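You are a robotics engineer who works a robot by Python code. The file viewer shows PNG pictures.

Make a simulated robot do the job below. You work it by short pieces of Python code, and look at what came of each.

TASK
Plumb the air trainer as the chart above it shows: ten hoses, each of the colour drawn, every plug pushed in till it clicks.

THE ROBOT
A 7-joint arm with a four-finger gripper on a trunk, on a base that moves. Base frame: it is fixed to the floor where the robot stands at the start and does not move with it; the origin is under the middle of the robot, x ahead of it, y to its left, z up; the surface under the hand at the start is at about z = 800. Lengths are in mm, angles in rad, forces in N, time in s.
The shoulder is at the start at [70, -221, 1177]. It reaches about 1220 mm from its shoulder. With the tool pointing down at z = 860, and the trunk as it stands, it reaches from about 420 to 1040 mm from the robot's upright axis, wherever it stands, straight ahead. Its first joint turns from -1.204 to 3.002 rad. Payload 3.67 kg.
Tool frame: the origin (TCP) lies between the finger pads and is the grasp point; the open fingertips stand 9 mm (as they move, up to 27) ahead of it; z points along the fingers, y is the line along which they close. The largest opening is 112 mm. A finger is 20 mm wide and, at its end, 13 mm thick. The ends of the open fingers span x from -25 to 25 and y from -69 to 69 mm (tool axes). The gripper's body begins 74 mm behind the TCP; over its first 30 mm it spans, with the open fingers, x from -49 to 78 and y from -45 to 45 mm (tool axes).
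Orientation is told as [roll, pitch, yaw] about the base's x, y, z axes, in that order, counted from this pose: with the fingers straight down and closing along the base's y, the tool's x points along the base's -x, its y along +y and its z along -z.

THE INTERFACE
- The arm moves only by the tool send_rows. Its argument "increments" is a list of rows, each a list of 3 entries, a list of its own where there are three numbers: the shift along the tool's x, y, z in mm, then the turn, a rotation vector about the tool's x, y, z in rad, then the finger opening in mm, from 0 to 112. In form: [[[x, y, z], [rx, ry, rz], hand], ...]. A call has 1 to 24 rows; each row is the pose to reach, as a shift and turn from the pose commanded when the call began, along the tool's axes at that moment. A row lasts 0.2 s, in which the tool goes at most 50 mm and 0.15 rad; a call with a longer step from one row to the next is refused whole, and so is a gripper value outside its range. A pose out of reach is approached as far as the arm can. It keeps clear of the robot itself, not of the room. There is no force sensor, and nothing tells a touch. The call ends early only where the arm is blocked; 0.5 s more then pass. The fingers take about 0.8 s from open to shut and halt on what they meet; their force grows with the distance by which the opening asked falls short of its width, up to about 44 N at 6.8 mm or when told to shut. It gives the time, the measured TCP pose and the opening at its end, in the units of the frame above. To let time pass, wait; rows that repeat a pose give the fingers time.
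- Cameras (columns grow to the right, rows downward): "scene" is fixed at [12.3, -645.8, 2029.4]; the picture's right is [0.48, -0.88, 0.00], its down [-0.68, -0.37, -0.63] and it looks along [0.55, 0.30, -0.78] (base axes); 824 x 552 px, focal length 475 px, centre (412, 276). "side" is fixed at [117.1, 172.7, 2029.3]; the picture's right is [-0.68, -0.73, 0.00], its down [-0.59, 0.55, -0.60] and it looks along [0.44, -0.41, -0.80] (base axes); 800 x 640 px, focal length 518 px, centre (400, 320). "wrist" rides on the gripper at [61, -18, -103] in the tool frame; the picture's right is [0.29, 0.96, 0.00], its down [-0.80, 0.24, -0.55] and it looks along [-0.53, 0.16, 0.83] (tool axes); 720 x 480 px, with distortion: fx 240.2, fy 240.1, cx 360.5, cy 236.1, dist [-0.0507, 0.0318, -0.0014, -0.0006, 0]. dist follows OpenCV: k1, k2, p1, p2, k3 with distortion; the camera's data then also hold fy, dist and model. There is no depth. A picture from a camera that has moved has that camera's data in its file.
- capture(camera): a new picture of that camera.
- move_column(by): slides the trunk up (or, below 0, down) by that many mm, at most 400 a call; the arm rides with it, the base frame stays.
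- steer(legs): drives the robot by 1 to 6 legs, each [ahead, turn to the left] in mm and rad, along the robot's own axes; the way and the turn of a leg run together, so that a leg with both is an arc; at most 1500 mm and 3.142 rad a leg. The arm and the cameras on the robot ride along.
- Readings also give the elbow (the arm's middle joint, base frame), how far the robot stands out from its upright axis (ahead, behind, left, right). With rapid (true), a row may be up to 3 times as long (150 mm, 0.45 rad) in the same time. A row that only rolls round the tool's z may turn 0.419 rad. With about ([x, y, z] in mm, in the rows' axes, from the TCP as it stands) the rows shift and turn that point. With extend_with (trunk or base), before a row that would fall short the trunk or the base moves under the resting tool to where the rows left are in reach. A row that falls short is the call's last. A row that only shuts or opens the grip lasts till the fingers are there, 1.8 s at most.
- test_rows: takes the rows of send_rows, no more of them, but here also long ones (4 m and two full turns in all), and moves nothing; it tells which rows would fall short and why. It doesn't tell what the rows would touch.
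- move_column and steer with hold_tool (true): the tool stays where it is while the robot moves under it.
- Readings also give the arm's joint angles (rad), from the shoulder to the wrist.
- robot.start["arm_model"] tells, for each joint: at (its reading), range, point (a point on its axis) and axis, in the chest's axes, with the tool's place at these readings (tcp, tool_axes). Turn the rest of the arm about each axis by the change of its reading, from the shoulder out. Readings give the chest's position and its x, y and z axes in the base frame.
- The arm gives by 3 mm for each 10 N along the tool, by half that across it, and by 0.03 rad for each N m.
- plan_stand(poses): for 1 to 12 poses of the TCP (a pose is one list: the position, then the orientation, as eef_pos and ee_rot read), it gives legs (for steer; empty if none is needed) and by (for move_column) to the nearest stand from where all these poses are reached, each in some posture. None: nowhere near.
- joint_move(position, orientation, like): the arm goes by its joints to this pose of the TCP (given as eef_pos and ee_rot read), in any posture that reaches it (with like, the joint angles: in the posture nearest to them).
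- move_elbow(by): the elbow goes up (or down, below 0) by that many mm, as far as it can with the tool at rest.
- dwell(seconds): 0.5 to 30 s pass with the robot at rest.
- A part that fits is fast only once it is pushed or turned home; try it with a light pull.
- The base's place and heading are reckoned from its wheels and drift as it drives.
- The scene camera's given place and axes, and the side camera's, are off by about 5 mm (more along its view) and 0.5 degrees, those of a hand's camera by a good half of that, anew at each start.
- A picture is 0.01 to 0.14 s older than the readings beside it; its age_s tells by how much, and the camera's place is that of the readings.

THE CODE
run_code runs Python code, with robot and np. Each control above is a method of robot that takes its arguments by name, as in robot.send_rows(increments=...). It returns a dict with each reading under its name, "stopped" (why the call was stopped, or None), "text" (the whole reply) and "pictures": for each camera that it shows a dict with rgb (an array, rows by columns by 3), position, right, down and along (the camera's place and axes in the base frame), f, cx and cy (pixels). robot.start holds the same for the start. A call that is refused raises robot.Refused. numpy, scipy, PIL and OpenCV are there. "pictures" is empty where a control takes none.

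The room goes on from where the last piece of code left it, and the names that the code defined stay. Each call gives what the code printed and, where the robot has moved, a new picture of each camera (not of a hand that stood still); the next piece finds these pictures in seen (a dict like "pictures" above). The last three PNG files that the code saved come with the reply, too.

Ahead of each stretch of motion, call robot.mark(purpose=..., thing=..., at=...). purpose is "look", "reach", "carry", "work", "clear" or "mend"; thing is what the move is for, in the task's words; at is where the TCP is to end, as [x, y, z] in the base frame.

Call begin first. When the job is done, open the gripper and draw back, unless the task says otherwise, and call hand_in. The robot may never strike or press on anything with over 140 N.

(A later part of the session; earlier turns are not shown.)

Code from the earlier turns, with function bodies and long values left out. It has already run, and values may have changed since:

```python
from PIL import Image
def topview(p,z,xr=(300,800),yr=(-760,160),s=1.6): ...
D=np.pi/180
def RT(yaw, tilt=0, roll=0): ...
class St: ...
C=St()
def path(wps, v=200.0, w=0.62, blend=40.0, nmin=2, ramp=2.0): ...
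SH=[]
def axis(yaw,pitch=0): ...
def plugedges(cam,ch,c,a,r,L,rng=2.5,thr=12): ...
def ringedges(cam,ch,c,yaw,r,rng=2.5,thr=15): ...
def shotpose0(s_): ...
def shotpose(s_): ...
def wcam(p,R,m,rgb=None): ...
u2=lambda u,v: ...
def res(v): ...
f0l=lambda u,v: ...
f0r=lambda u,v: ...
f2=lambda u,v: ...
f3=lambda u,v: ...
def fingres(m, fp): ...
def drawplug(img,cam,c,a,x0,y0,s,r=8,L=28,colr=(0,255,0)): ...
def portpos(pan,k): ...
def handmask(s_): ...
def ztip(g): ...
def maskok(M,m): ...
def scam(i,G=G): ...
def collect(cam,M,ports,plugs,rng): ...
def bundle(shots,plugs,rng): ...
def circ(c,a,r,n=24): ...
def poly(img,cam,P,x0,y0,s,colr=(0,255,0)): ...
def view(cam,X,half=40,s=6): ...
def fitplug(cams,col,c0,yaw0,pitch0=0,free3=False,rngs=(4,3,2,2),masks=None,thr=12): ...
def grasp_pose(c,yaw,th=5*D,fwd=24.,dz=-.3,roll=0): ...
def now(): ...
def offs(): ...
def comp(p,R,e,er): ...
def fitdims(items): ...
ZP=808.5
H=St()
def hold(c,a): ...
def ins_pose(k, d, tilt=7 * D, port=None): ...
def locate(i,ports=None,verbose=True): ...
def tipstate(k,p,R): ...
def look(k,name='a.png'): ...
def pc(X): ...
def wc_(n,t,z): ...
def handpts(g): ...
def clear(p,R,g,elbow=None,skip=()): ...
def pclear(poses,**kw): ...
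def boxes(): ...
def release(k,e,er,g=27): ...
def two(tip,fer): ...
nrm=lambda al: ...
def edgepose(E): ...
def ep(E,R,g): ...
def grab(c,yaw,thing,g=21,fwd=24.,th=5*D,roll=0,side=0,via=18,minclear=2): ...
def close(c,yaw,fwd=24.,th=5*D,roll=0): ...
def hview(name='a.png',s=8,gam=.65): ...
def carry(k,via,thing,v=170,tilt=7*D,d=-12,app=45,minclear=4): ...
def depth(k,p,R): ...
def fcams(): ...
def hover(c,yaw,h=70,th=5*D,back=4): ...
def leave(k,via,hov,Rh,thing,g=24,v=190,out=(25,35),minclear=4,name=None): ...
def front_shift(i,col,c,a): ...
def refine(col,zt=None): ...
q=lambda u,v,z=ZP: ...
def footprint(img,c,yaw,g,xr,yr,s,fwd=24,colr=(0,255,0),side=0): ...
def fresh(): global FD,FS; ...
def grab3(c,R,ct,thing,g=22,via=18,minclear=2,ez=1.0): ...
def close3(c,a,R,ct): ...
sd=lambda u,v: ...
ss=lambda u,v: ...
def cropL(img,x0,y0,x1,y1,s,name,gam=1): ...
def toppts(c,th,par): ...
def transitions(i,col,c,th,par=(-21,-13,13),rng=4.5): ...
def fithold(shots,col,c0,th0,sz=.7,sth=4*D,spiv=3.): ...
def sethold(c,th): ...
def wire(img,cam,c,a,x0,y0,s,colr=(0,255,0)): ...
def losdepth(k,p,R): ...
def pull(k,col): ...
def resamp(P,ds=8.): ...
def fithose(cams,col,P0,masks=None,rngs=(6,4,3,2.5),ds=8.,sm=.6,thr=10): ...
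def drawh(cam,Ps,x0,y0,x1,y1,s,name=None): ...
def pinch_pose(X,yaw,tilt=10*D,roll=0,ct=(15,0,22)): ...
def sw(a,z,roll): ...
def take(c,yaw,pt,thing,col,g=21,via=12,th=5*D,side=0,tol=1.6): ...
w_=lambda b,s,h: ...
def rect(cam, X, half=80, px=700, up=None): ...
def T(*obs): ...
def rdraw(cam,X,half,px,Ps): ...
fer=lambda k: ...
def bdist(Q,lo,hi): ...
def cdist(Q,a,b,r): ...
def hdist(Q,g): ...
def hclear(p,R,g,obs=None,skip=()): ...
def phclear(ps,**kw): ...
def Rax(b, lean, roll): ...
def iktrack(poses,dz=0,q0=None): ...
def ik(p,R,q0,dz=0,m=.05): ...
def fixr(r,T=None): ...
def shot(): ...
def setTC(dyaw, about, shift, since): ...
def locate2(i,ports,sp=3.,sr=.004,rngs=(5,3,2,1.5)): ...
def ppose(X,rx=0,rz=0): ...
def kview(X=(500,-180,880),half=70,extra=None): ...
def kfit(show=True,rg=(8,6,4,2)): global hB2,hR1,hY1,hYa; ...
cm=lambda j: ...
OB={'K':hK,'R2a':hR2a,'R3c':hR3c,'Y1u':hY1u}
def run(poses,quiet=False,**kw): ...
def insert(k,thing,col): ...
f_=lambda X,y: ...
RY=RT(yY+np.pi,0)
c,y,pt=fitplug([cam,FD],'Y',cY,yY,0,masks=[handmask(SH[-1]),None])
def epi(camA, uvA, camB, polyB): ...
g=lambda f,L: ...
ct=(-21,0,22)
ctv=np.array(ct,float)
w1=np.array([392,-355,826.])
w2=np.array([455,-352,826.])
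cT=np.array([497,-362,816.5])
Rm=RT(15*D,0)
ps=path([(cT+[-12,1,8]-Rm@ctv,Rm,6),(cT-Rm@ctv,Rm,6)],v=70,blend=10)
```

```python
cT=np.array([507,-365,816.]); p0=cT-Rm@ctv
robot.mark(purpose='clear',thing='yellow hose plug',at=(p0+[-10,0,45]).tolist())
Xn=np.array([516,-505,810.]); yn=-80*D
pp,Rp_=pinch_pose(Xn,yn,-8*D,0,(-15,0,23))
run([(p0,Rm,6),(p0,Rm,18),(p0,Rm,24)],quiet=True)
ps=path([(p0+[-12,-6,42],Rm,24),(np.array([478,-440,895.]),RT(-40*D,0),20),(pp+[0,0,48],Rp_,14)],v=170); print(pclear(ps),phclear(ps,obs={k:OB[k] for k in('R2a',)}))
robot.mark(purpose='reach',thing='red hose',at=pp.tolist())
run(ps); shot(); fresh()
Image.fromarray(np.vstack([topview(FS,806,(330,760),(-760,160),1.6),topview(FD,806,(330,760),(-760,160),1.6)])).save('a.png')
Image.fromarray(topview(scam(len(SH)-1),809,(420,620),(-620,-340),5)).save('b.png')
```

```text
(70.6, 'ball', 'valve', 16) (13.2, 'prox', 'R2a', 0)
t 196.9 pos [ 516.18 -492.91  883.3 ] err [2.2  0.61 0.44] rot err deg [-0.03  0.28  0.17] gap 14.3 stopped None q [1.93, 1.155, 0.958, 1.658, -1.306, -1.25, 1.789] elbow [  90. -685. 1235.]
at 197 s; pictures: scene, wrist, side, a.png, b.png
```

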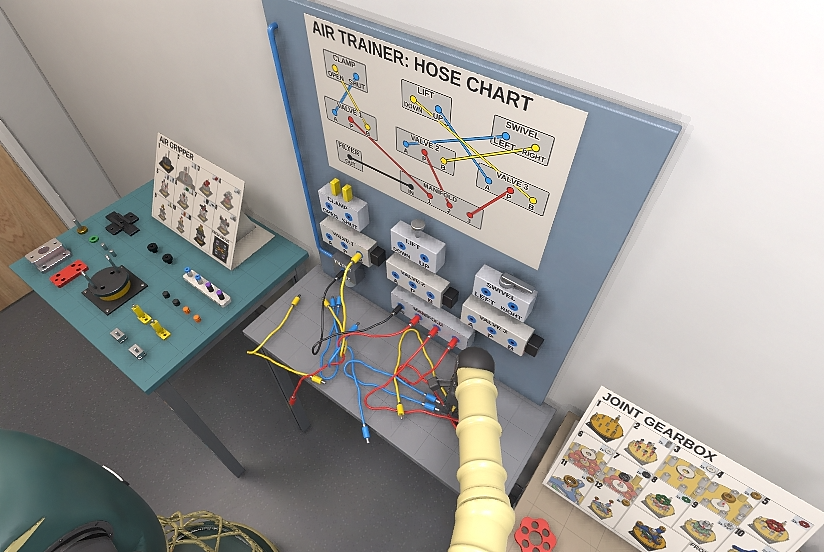

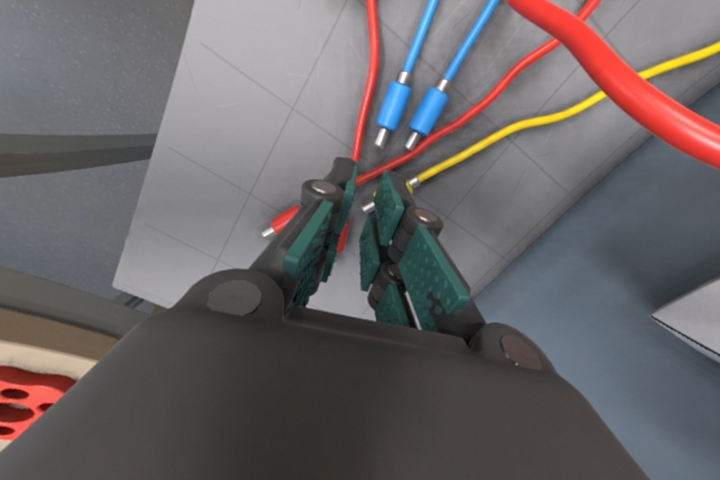

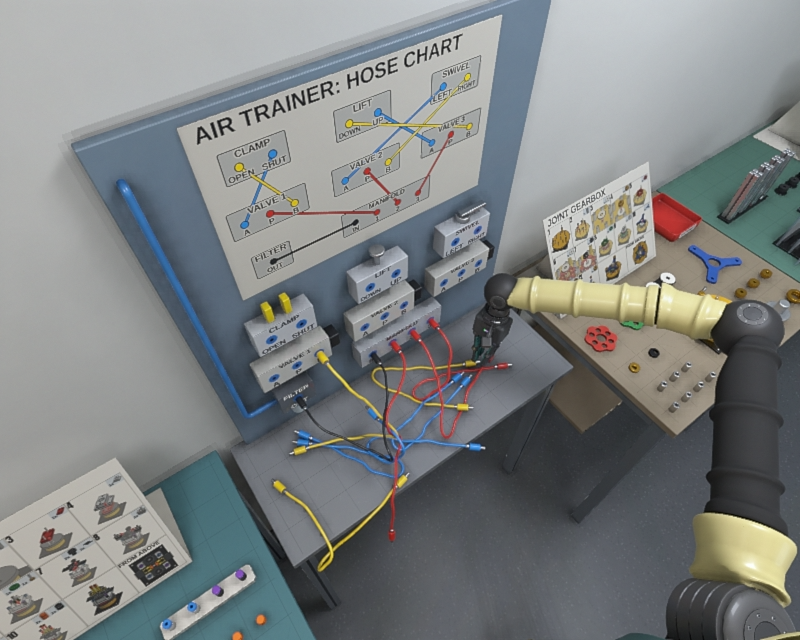

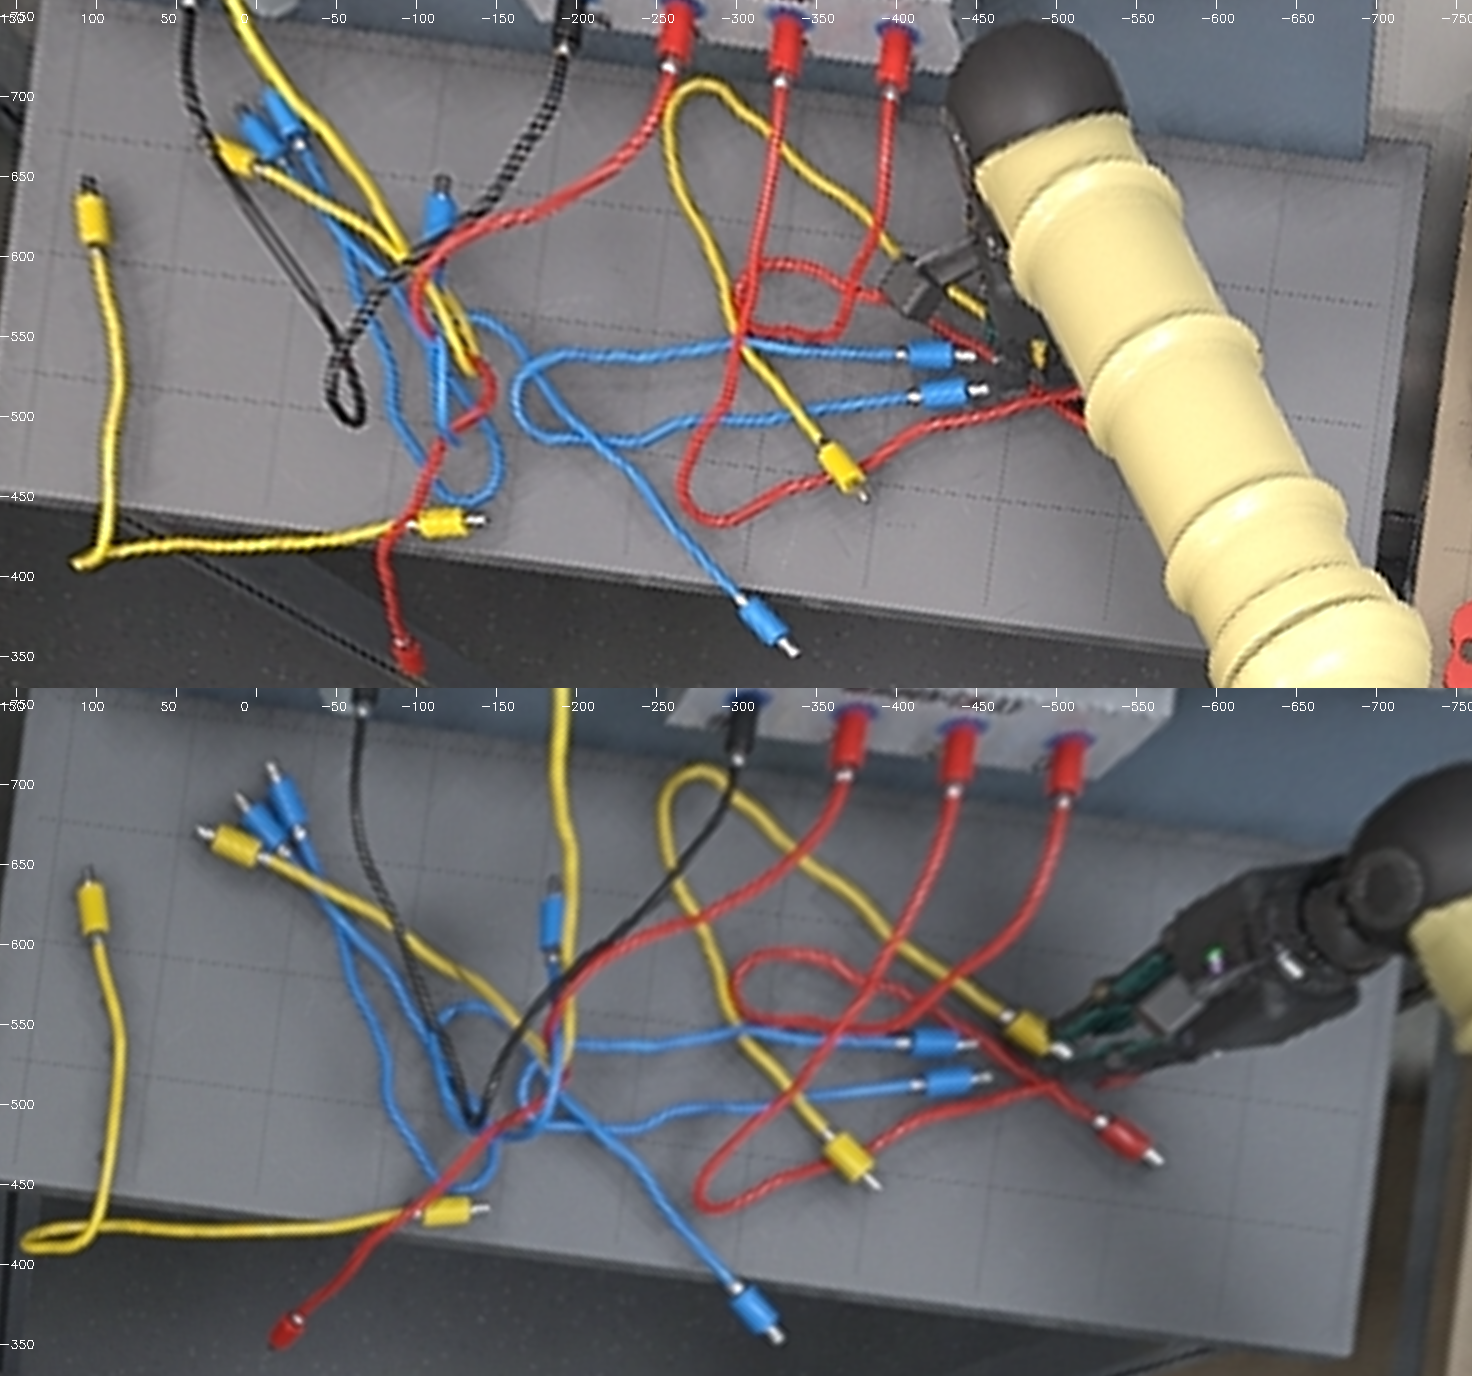

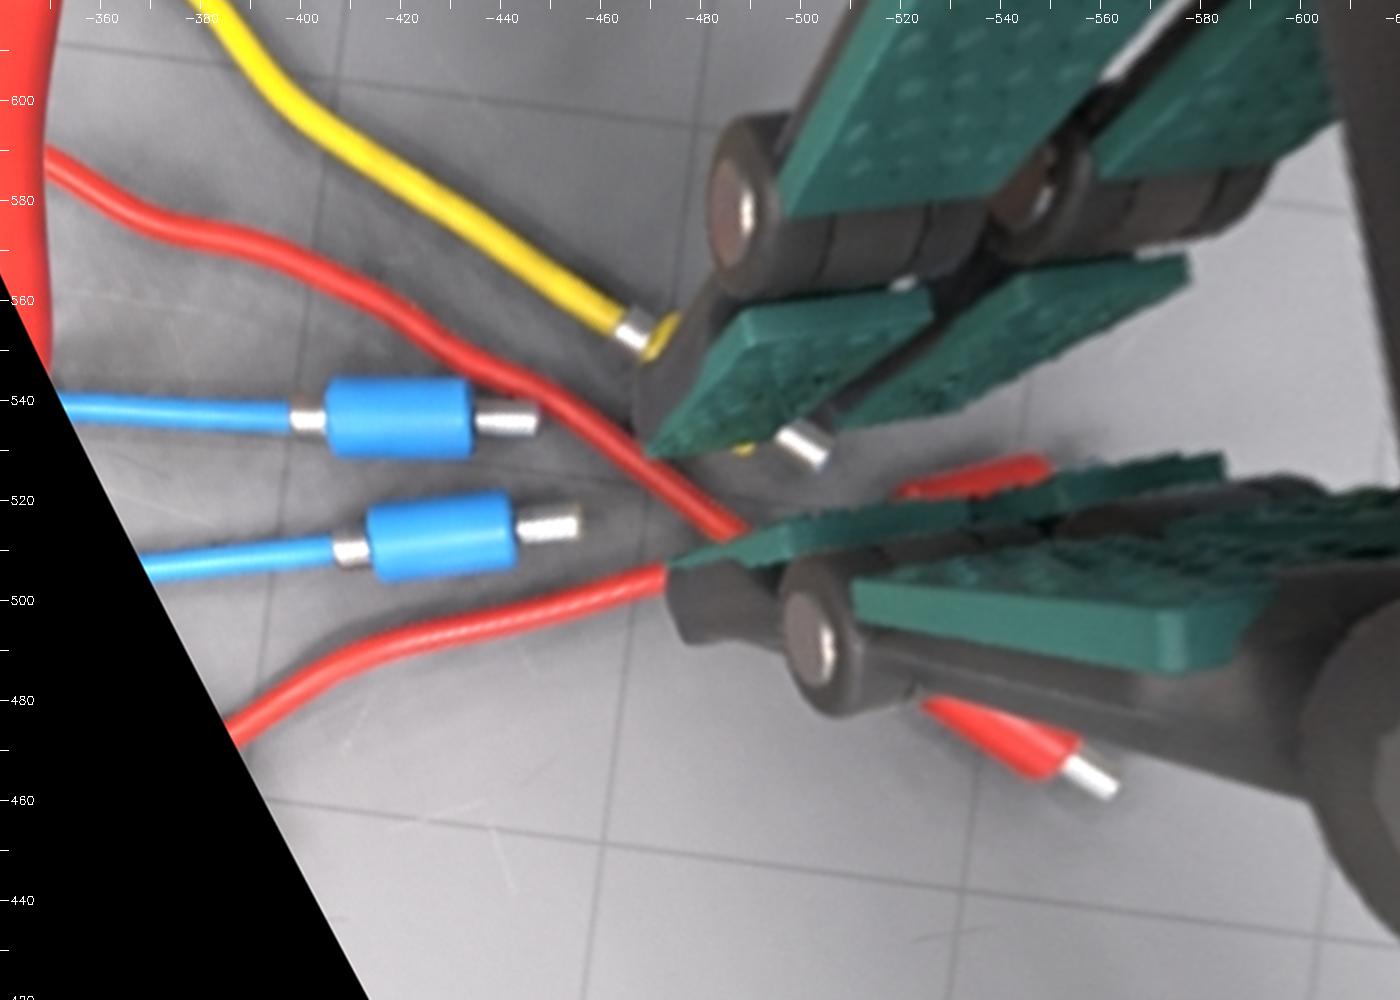

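```python
cam=scam(len(SH)-1); cam0=scam(len(SH)-2)
c2,y2,p2=fitplug([cam,cam0],'R',np.array([520,-533,809.]),-80*D,0,masks=[handmask(SH[-1]),handmask(SH[-2])])
ims=[]
for cm in (cam,cam0,FD):
    img,w=view(cm,c2,40,7); wire(img,cm,c2,axis(y2,p2),*w); ims.append(img)
print([i.shape for i in ims])
Image.fromarray(np.hstack(ims)).save('a.png')
```

```text
plug [ 519.17 -530.69  809.  ] yaw -80.2 pitch 0.0 n [2, 9] rms 0.28
[(560, 560, 3), (560, 560, 3), (560, 560, 3)]
at 197 s; pictures: a.png
```

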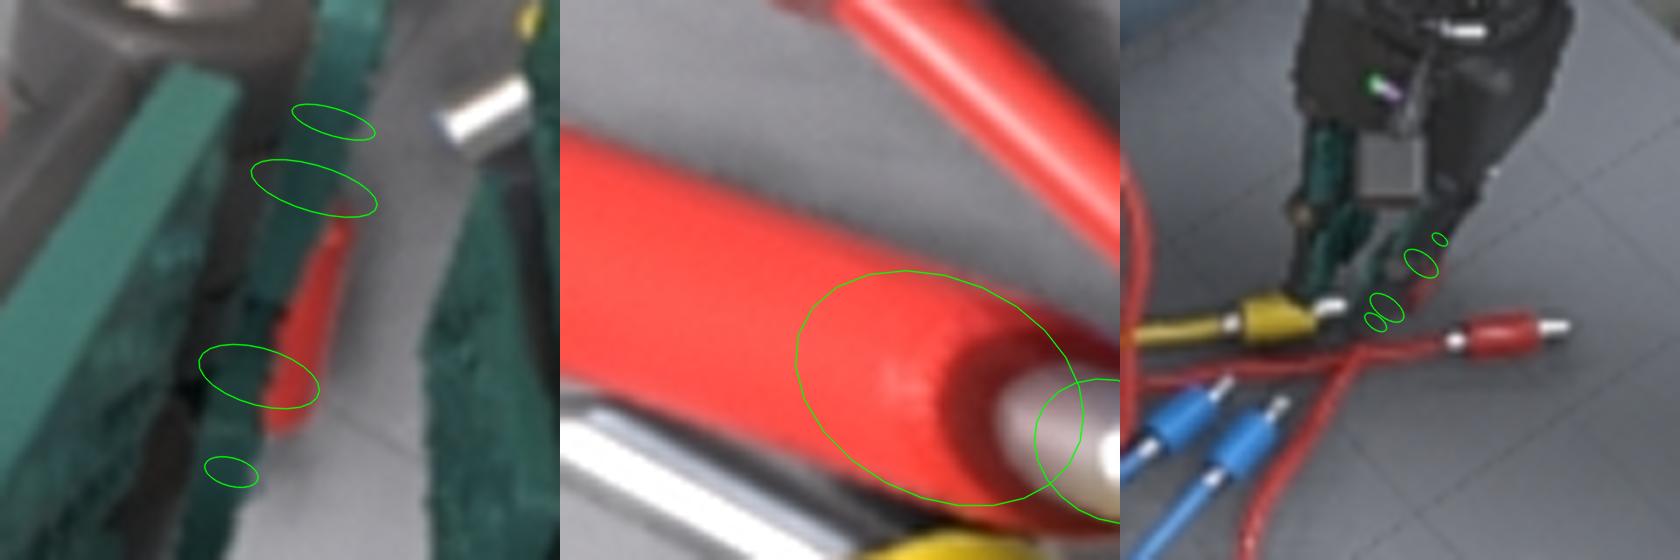

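```python
c2=np.array([517.5,-535.5,808.8]); y2=-80*D
pp,Rq=pinch_pose(c2,y2,8*D,0,(15,0,22.5))
e,er=offs(); p1,R1=comp(pp,Rq,e*[.5,.5,0],er*.5)
ps=path([(p1+[0,0,22],R1,23)],v=110); print(pclear(ps))
robot.mark(purpose='reach',thing='red hose plug',at=pp.tolist())
run(ps); shot(); cam=scam(len(SH)-1)
c2,y2,p2=fitplug([cam],'R',c2,y2,0,masks=[handmask(SH[-1])])
img,w=view(cam,c2,50,8); i2=img.copy(); wire(img,cam,c2,axis(y2,p2),*w)
Image.fromarray(np.hstack([i2,img])).save('a.png')
```

```text
(71.4, 'ball', 'valve', 0)
t 198.4 pos [ 519.2 -547.1  855.3] err [0.76 0.1  0.13] rot err deg [0.13 0.25 0.19] gap 22.2 stopped None q [1.922, 1.147, 0.902, 1.677, -1.597, -1.257, 1.899] elbow [  91. -684. 1239.]
plug [ 518.39 -535.69  808.8 ] yaw -76.5 pitch -0.0 n [24] rms 0.17
at 198 s; pictures: scene, wrist, side, a.png
```

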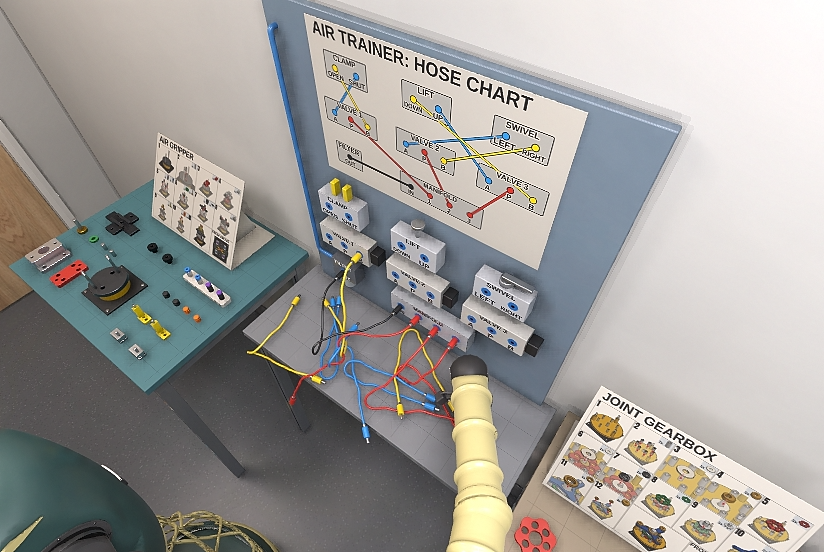

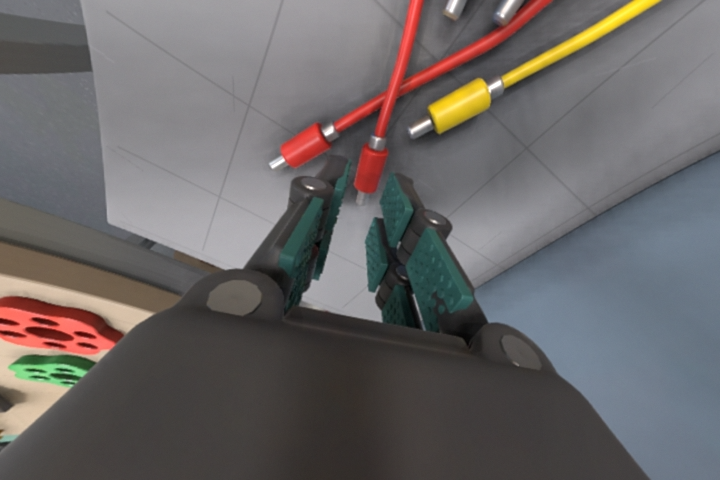

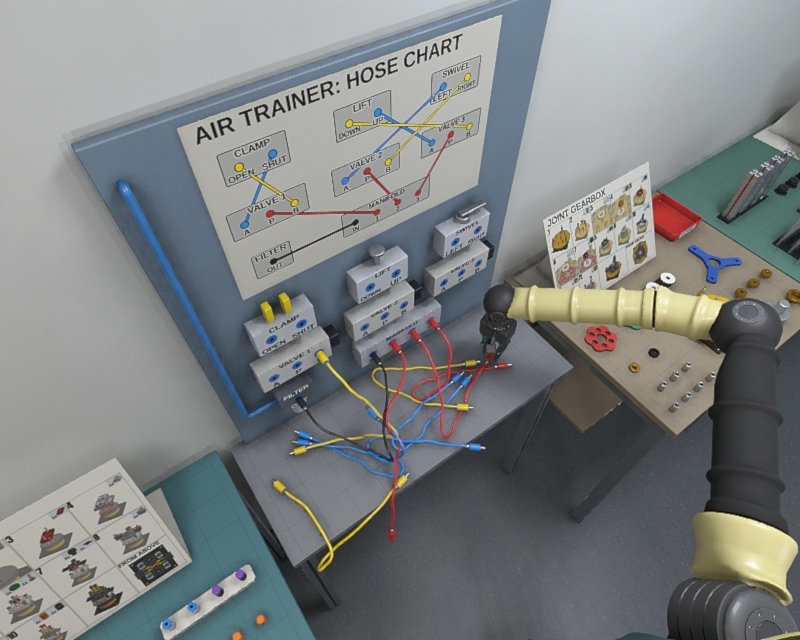

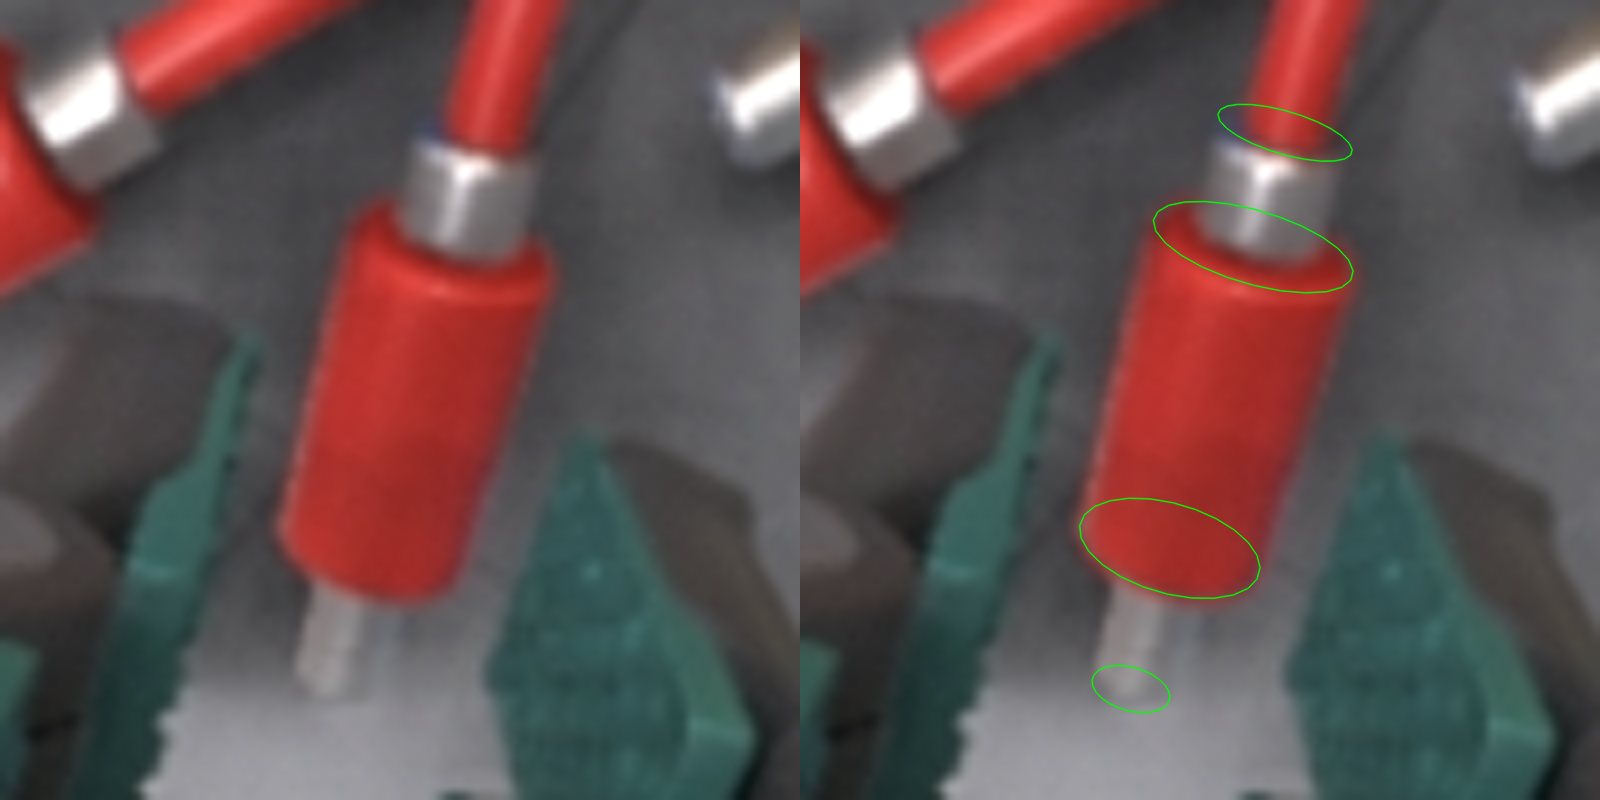

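```python
ctp=np.array([15,0,22.5]); Rq=RT(y2,8*D)
gp,d=grab3(c2,Rq,ctp,'red hose plug',g=22,via=10)
assert np.abs(d).max()<2.5
e,er=offs(); p1,R1=comp(gp,Rq,e,er); run([(p1,R1,18.5),(p1,R1,6)])
cT=np.array([418,-545,810.]); R2_=RT(-93*D,8*D)
ps=path([(gp+[-4,0,30],Rq,6),(cT+[8,0,32]-R2_@ctp,R2_,6),(cT-R2_@ctp,R2_,6)],v=140,blend=20); print(pclear(ps))
robot.mark(purpose='carry',thing='red hose plug',at=(cT-R2_@ctp).tolist())
run(ps); shot(); fresh()
Image.fromarray(np.vstack([topview(FS,806,(330,760),(-760,160),1.6),topview(FD,806,(330,760),(-760,160),1.6)])).save('a.png')
```

```text
clearance (77.4, 'ball', 'valve', 1) lowest tip 802.9527665066885
off target [ 0.99 -0.79 -0.89]
t 199.9 pos [ 522.4  -546.88  831.5 ] err [ 2.47 -0.84 -1.56] rot err deg [0.04 0.09 0.16] gap 15.6 stopped None q [1.897, 1.133, 0.885, 1.665, -1.614, -1.208, 1.848] elbow [ 101. -679. 1232.]
(79.8, 'ball', 'valve', 0)
t 201.9 pos [ 419.23 -555.8   833.5 ] err [ 1.84  0.91 -0.87] rot err deg [ 0.26 -0.01 -0.11] gap 15.6 stopped None q [1.965, 1.326, 0.857, 1.881, -1.7, -1.307, 2.182] elbow [   9. -719. 1213.]
at 202 s; pictures: scene, wrist, side, a.png
```

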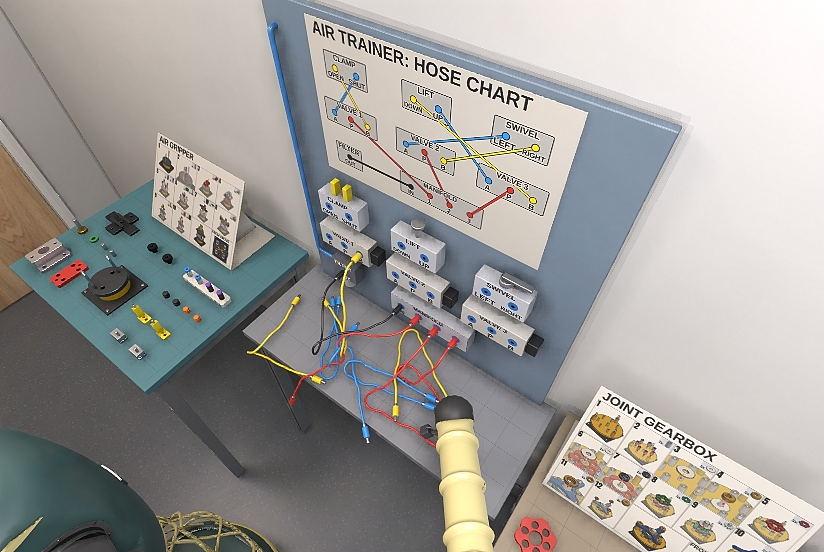

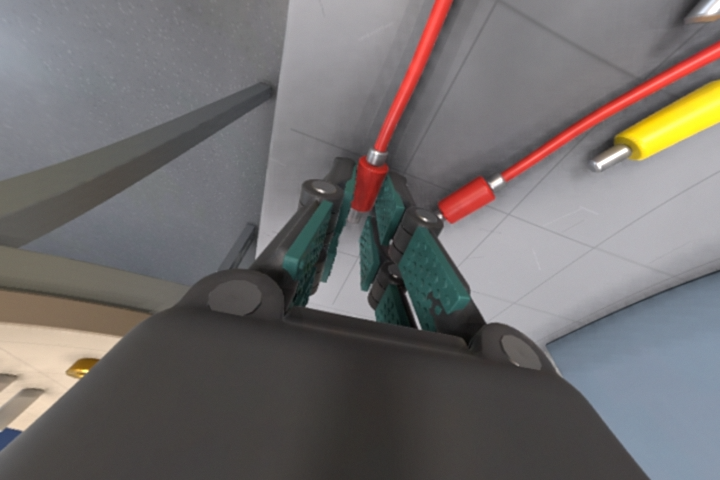

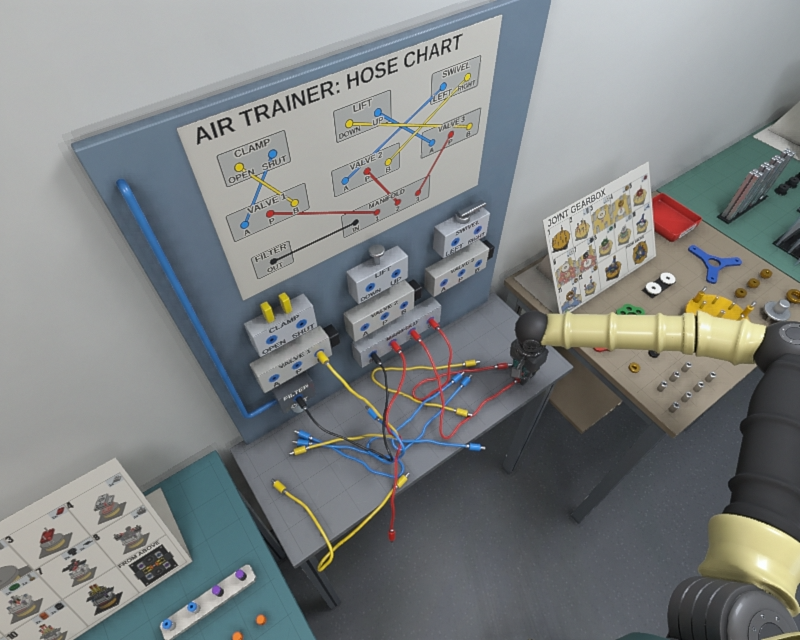

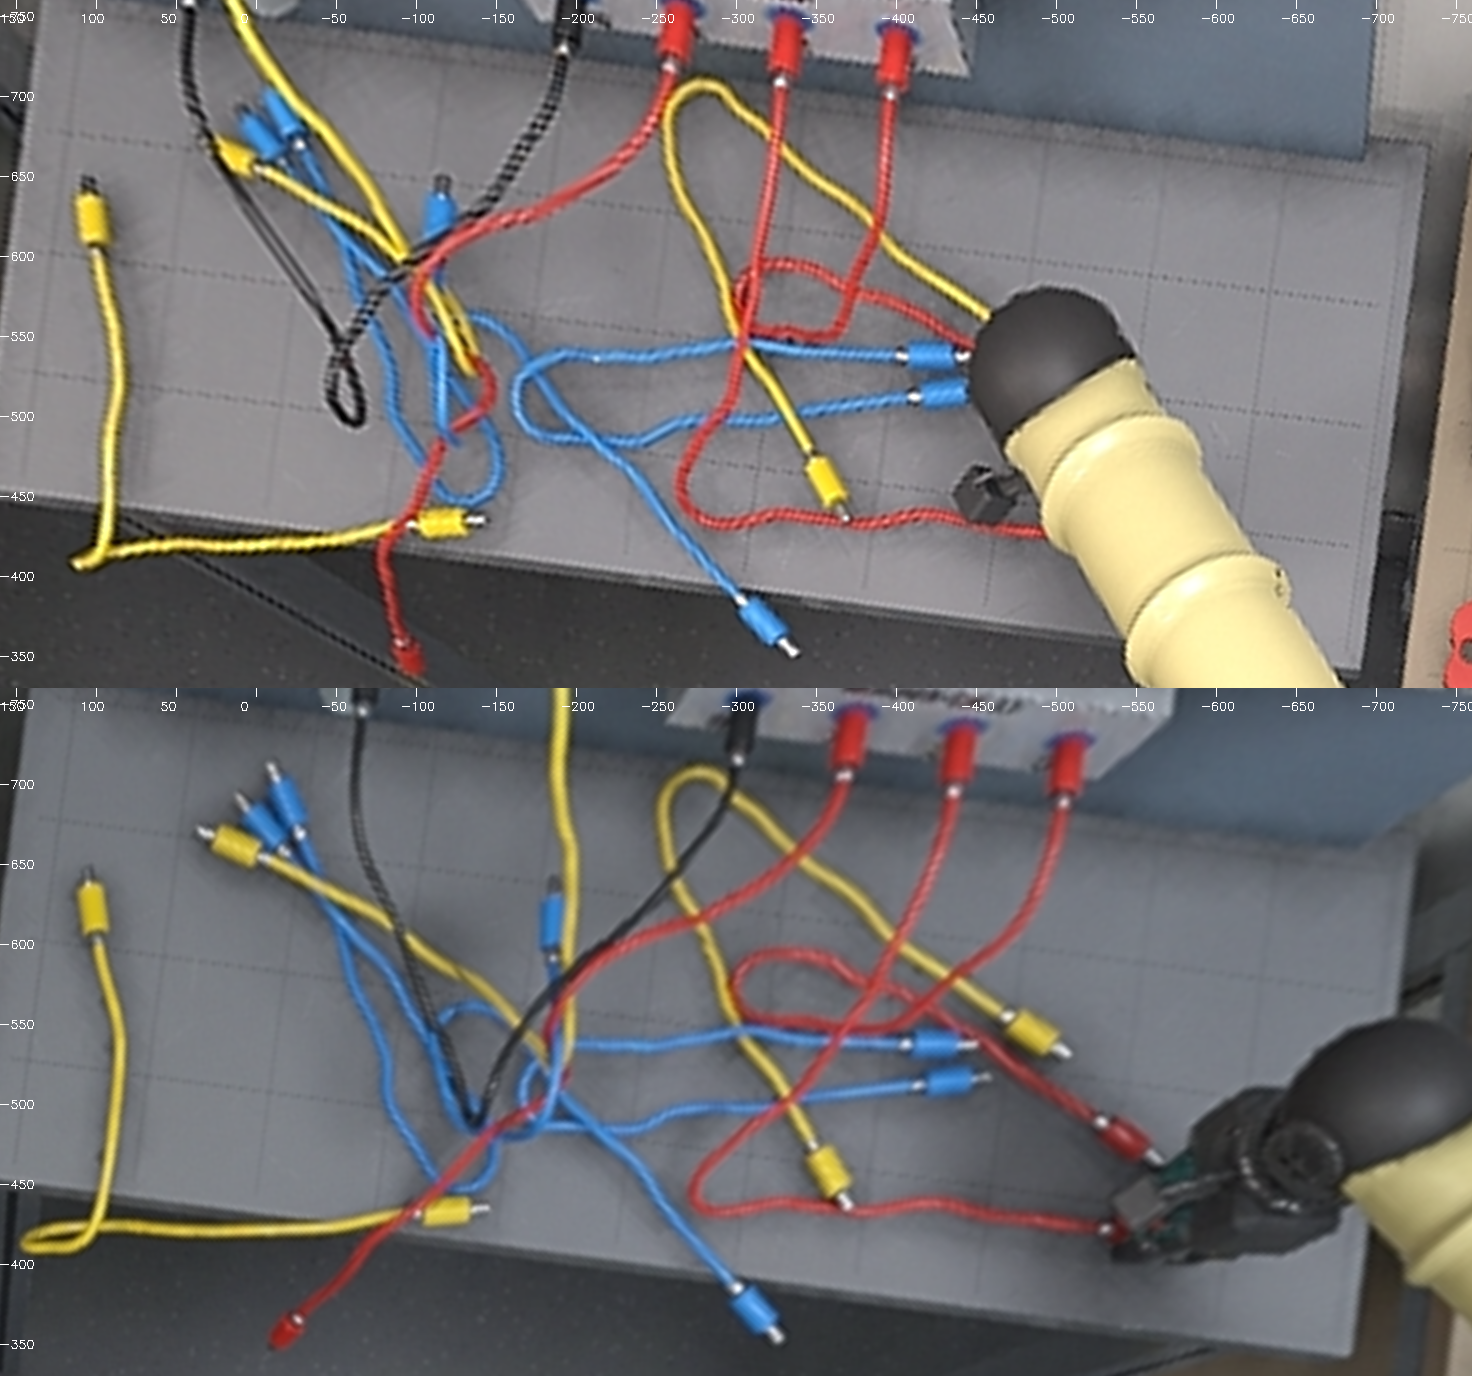

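```python
p,R=now(); cP=p+R@ctp; yP=-93*D
gp,gR=grasp_pose(np.r_[cP[:2],ZP],yP); e,er=offs(); p1,R1=comp(gp+[0,0,4],gR,e*[1,1,0],er)
robot.mark(purpose='reach',thing='red hose plug',at=gp.tolist())
ps=[(C.p,C.R,16),(C.p,C.R,24)]; save=C.g; C.g=24; ps+=path([(p1,R1,24)],v=90); C.g=save
run(ps); shot(); cam=scam(len(SH)-1)
c2,y2,p2=fitplug([cam],'R',np.r_[cP[:2],ZP],yP,0,masks=[handmask(SH[-1])])
img,w=view(cam,c2,50,8); i2=img.copy(); wire(img,cam,c2,axis(y2,p2),*w)
Image.fromarray(np.hstack([i2,img])).save('a.png')
```

```text
t 204.0 pos [ 419.29 -519.9   832.5 ] err [-0.07 -0.86 -1.04] rot err deg [-0.12  0.06  0.13] gap 23.7 stopped None q [1.932, 1.302, 0.892, 1.911, -1.669, -1.285, 2.22] elbow [  24. -717. 1217.]
plug [ 420.05 -543.62  808.5 ] yaw -96.9 pitch 0.0 n [23] rms 0.13
at 204 s; pictures: scene, wrist, side, a.png
```

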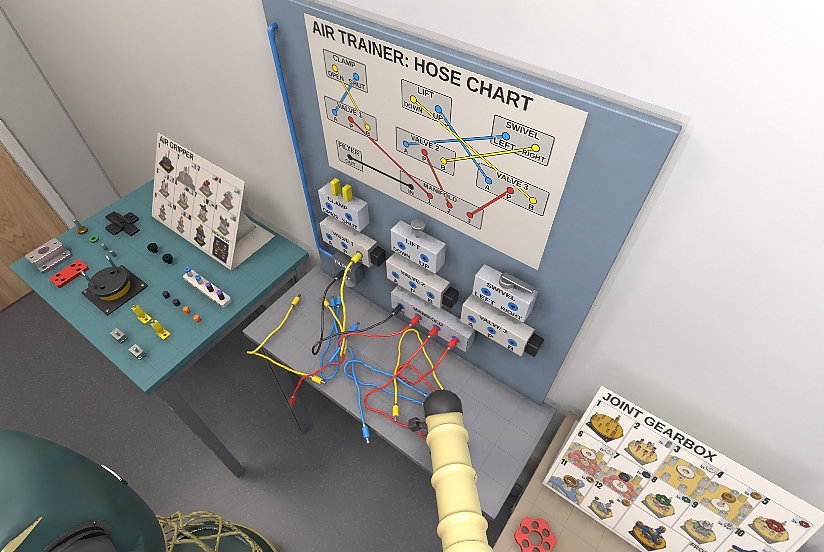

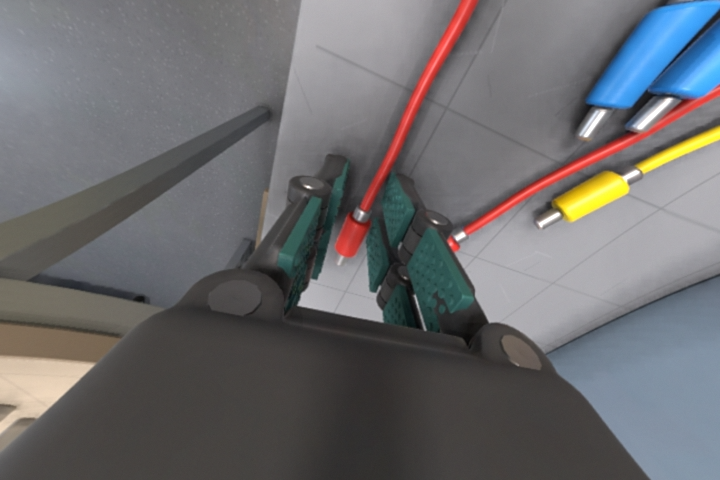

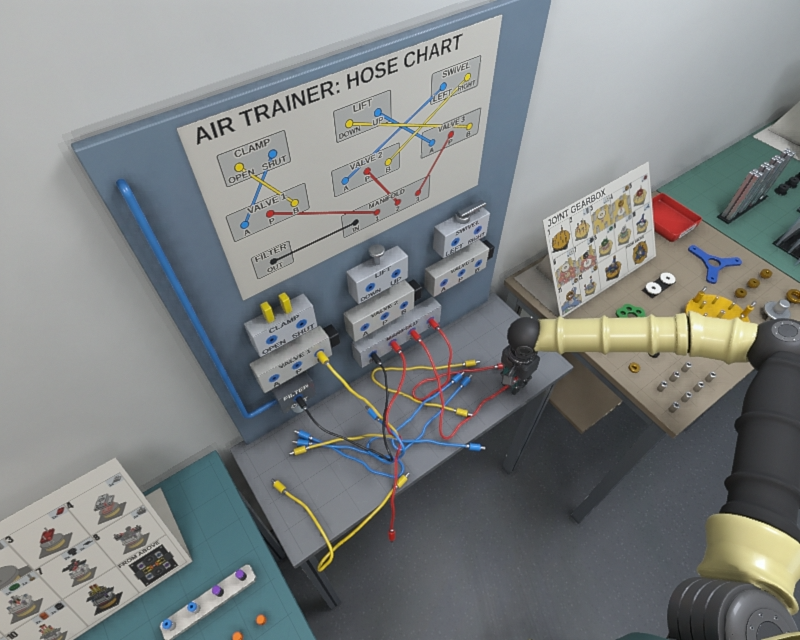

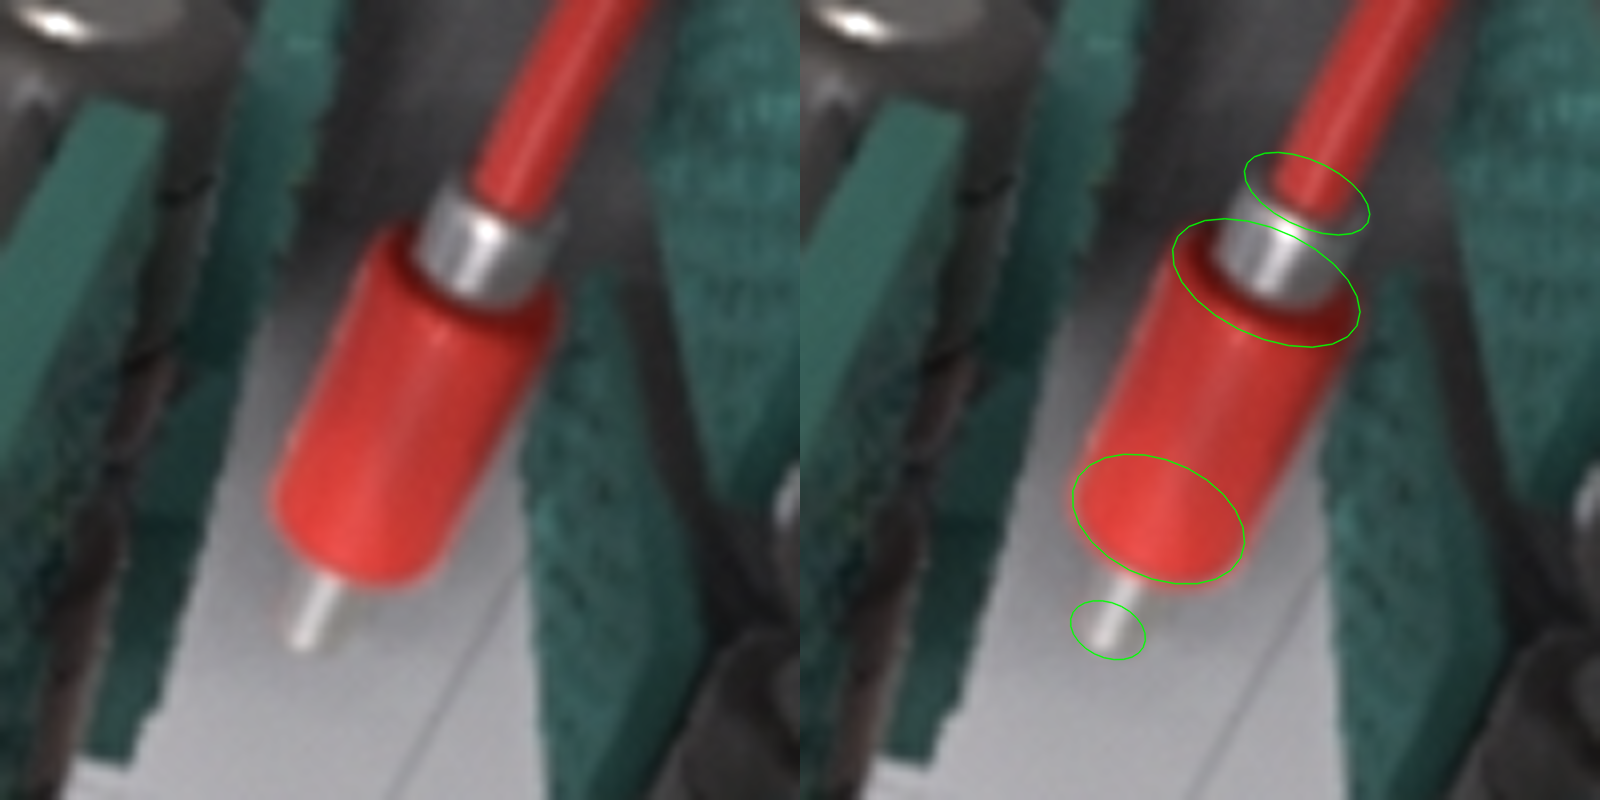

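```python
gp,gR=grasp_pose(c2,y2); e,er=offs(); e[2]=.6; p1,R1=comp(gp,gR,e,er)
run([(p1+[0,0,1.5],R1,21),(p1,R1,20.5)],quiet=True); shot(); print(now()[0]-gp)
e,er=offs(); e[2]=min(e[2],2.2); p1,R1=comp(gp,gR,e,er)
run([(p1,R1,17),(p1,R1,6)]); shot(); print(now()[0]-gp); hold(c2,axis(y2))
sethold(*fithold([len(SH)-1],'R',H.c.copy(),H.th,sz=.7,sth=2.5*D)); hview('b.png')
ps=path([(gp+[-12,0,50],gR,6),(np.array([410,-500,1000.]),RT(-75*D,6*D),6),(np.array([450,-420,1110.]),RT(-45*D,7*D),6)],v=170); print(pclear(ps))
robot.mark(purpose='carry',thing='red hose plug',at=ins_pose('2P',-12)[0].tolist())
run(ps); shot(); fresh()
Image.fromarray(np.hstack([rect(cm,np.array([520,-370,920.]),220,760)[0] for cm in (FD,FS)])).save('a.png')
```

```text
[-0.08 -0.18  0.12]
t 205.4 pos [ 422.87 -516.08  828.9 ] err [-0.22  0.17  0.07] rot err deg [-0.12  0.25  0.15] gap 15.6 stopped None q [1.927, 1.29, 0.888, 1.899, -1.656, -1.276, 2.292] elbow [  28. -712. 1215.]
[-0.14  0.11 -0.56]
held [-24.16   0.    22.65] 4.942860400541938
in hand [-23.55  22.97] angle 7.3 [ 0.69 -1.12  0.25  0.12  0.92  0.2 ]
(158.7, 'body', 'plugM3', 0)
t 208.0 pos [ 450.2  -421.97 1107.8 ] err [ 0.2  -1.97 -2.2 ] rot err deg [0.05 0.29 0.58] gap 15.6 stopped None q [2.243, 1.185, 1.075, 1.958, -1.417, -1.602, 1.491] elbow [  46. -685. 1299.]
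at 208 s; pictures: scene, wrist, side, b.png, a.png
```

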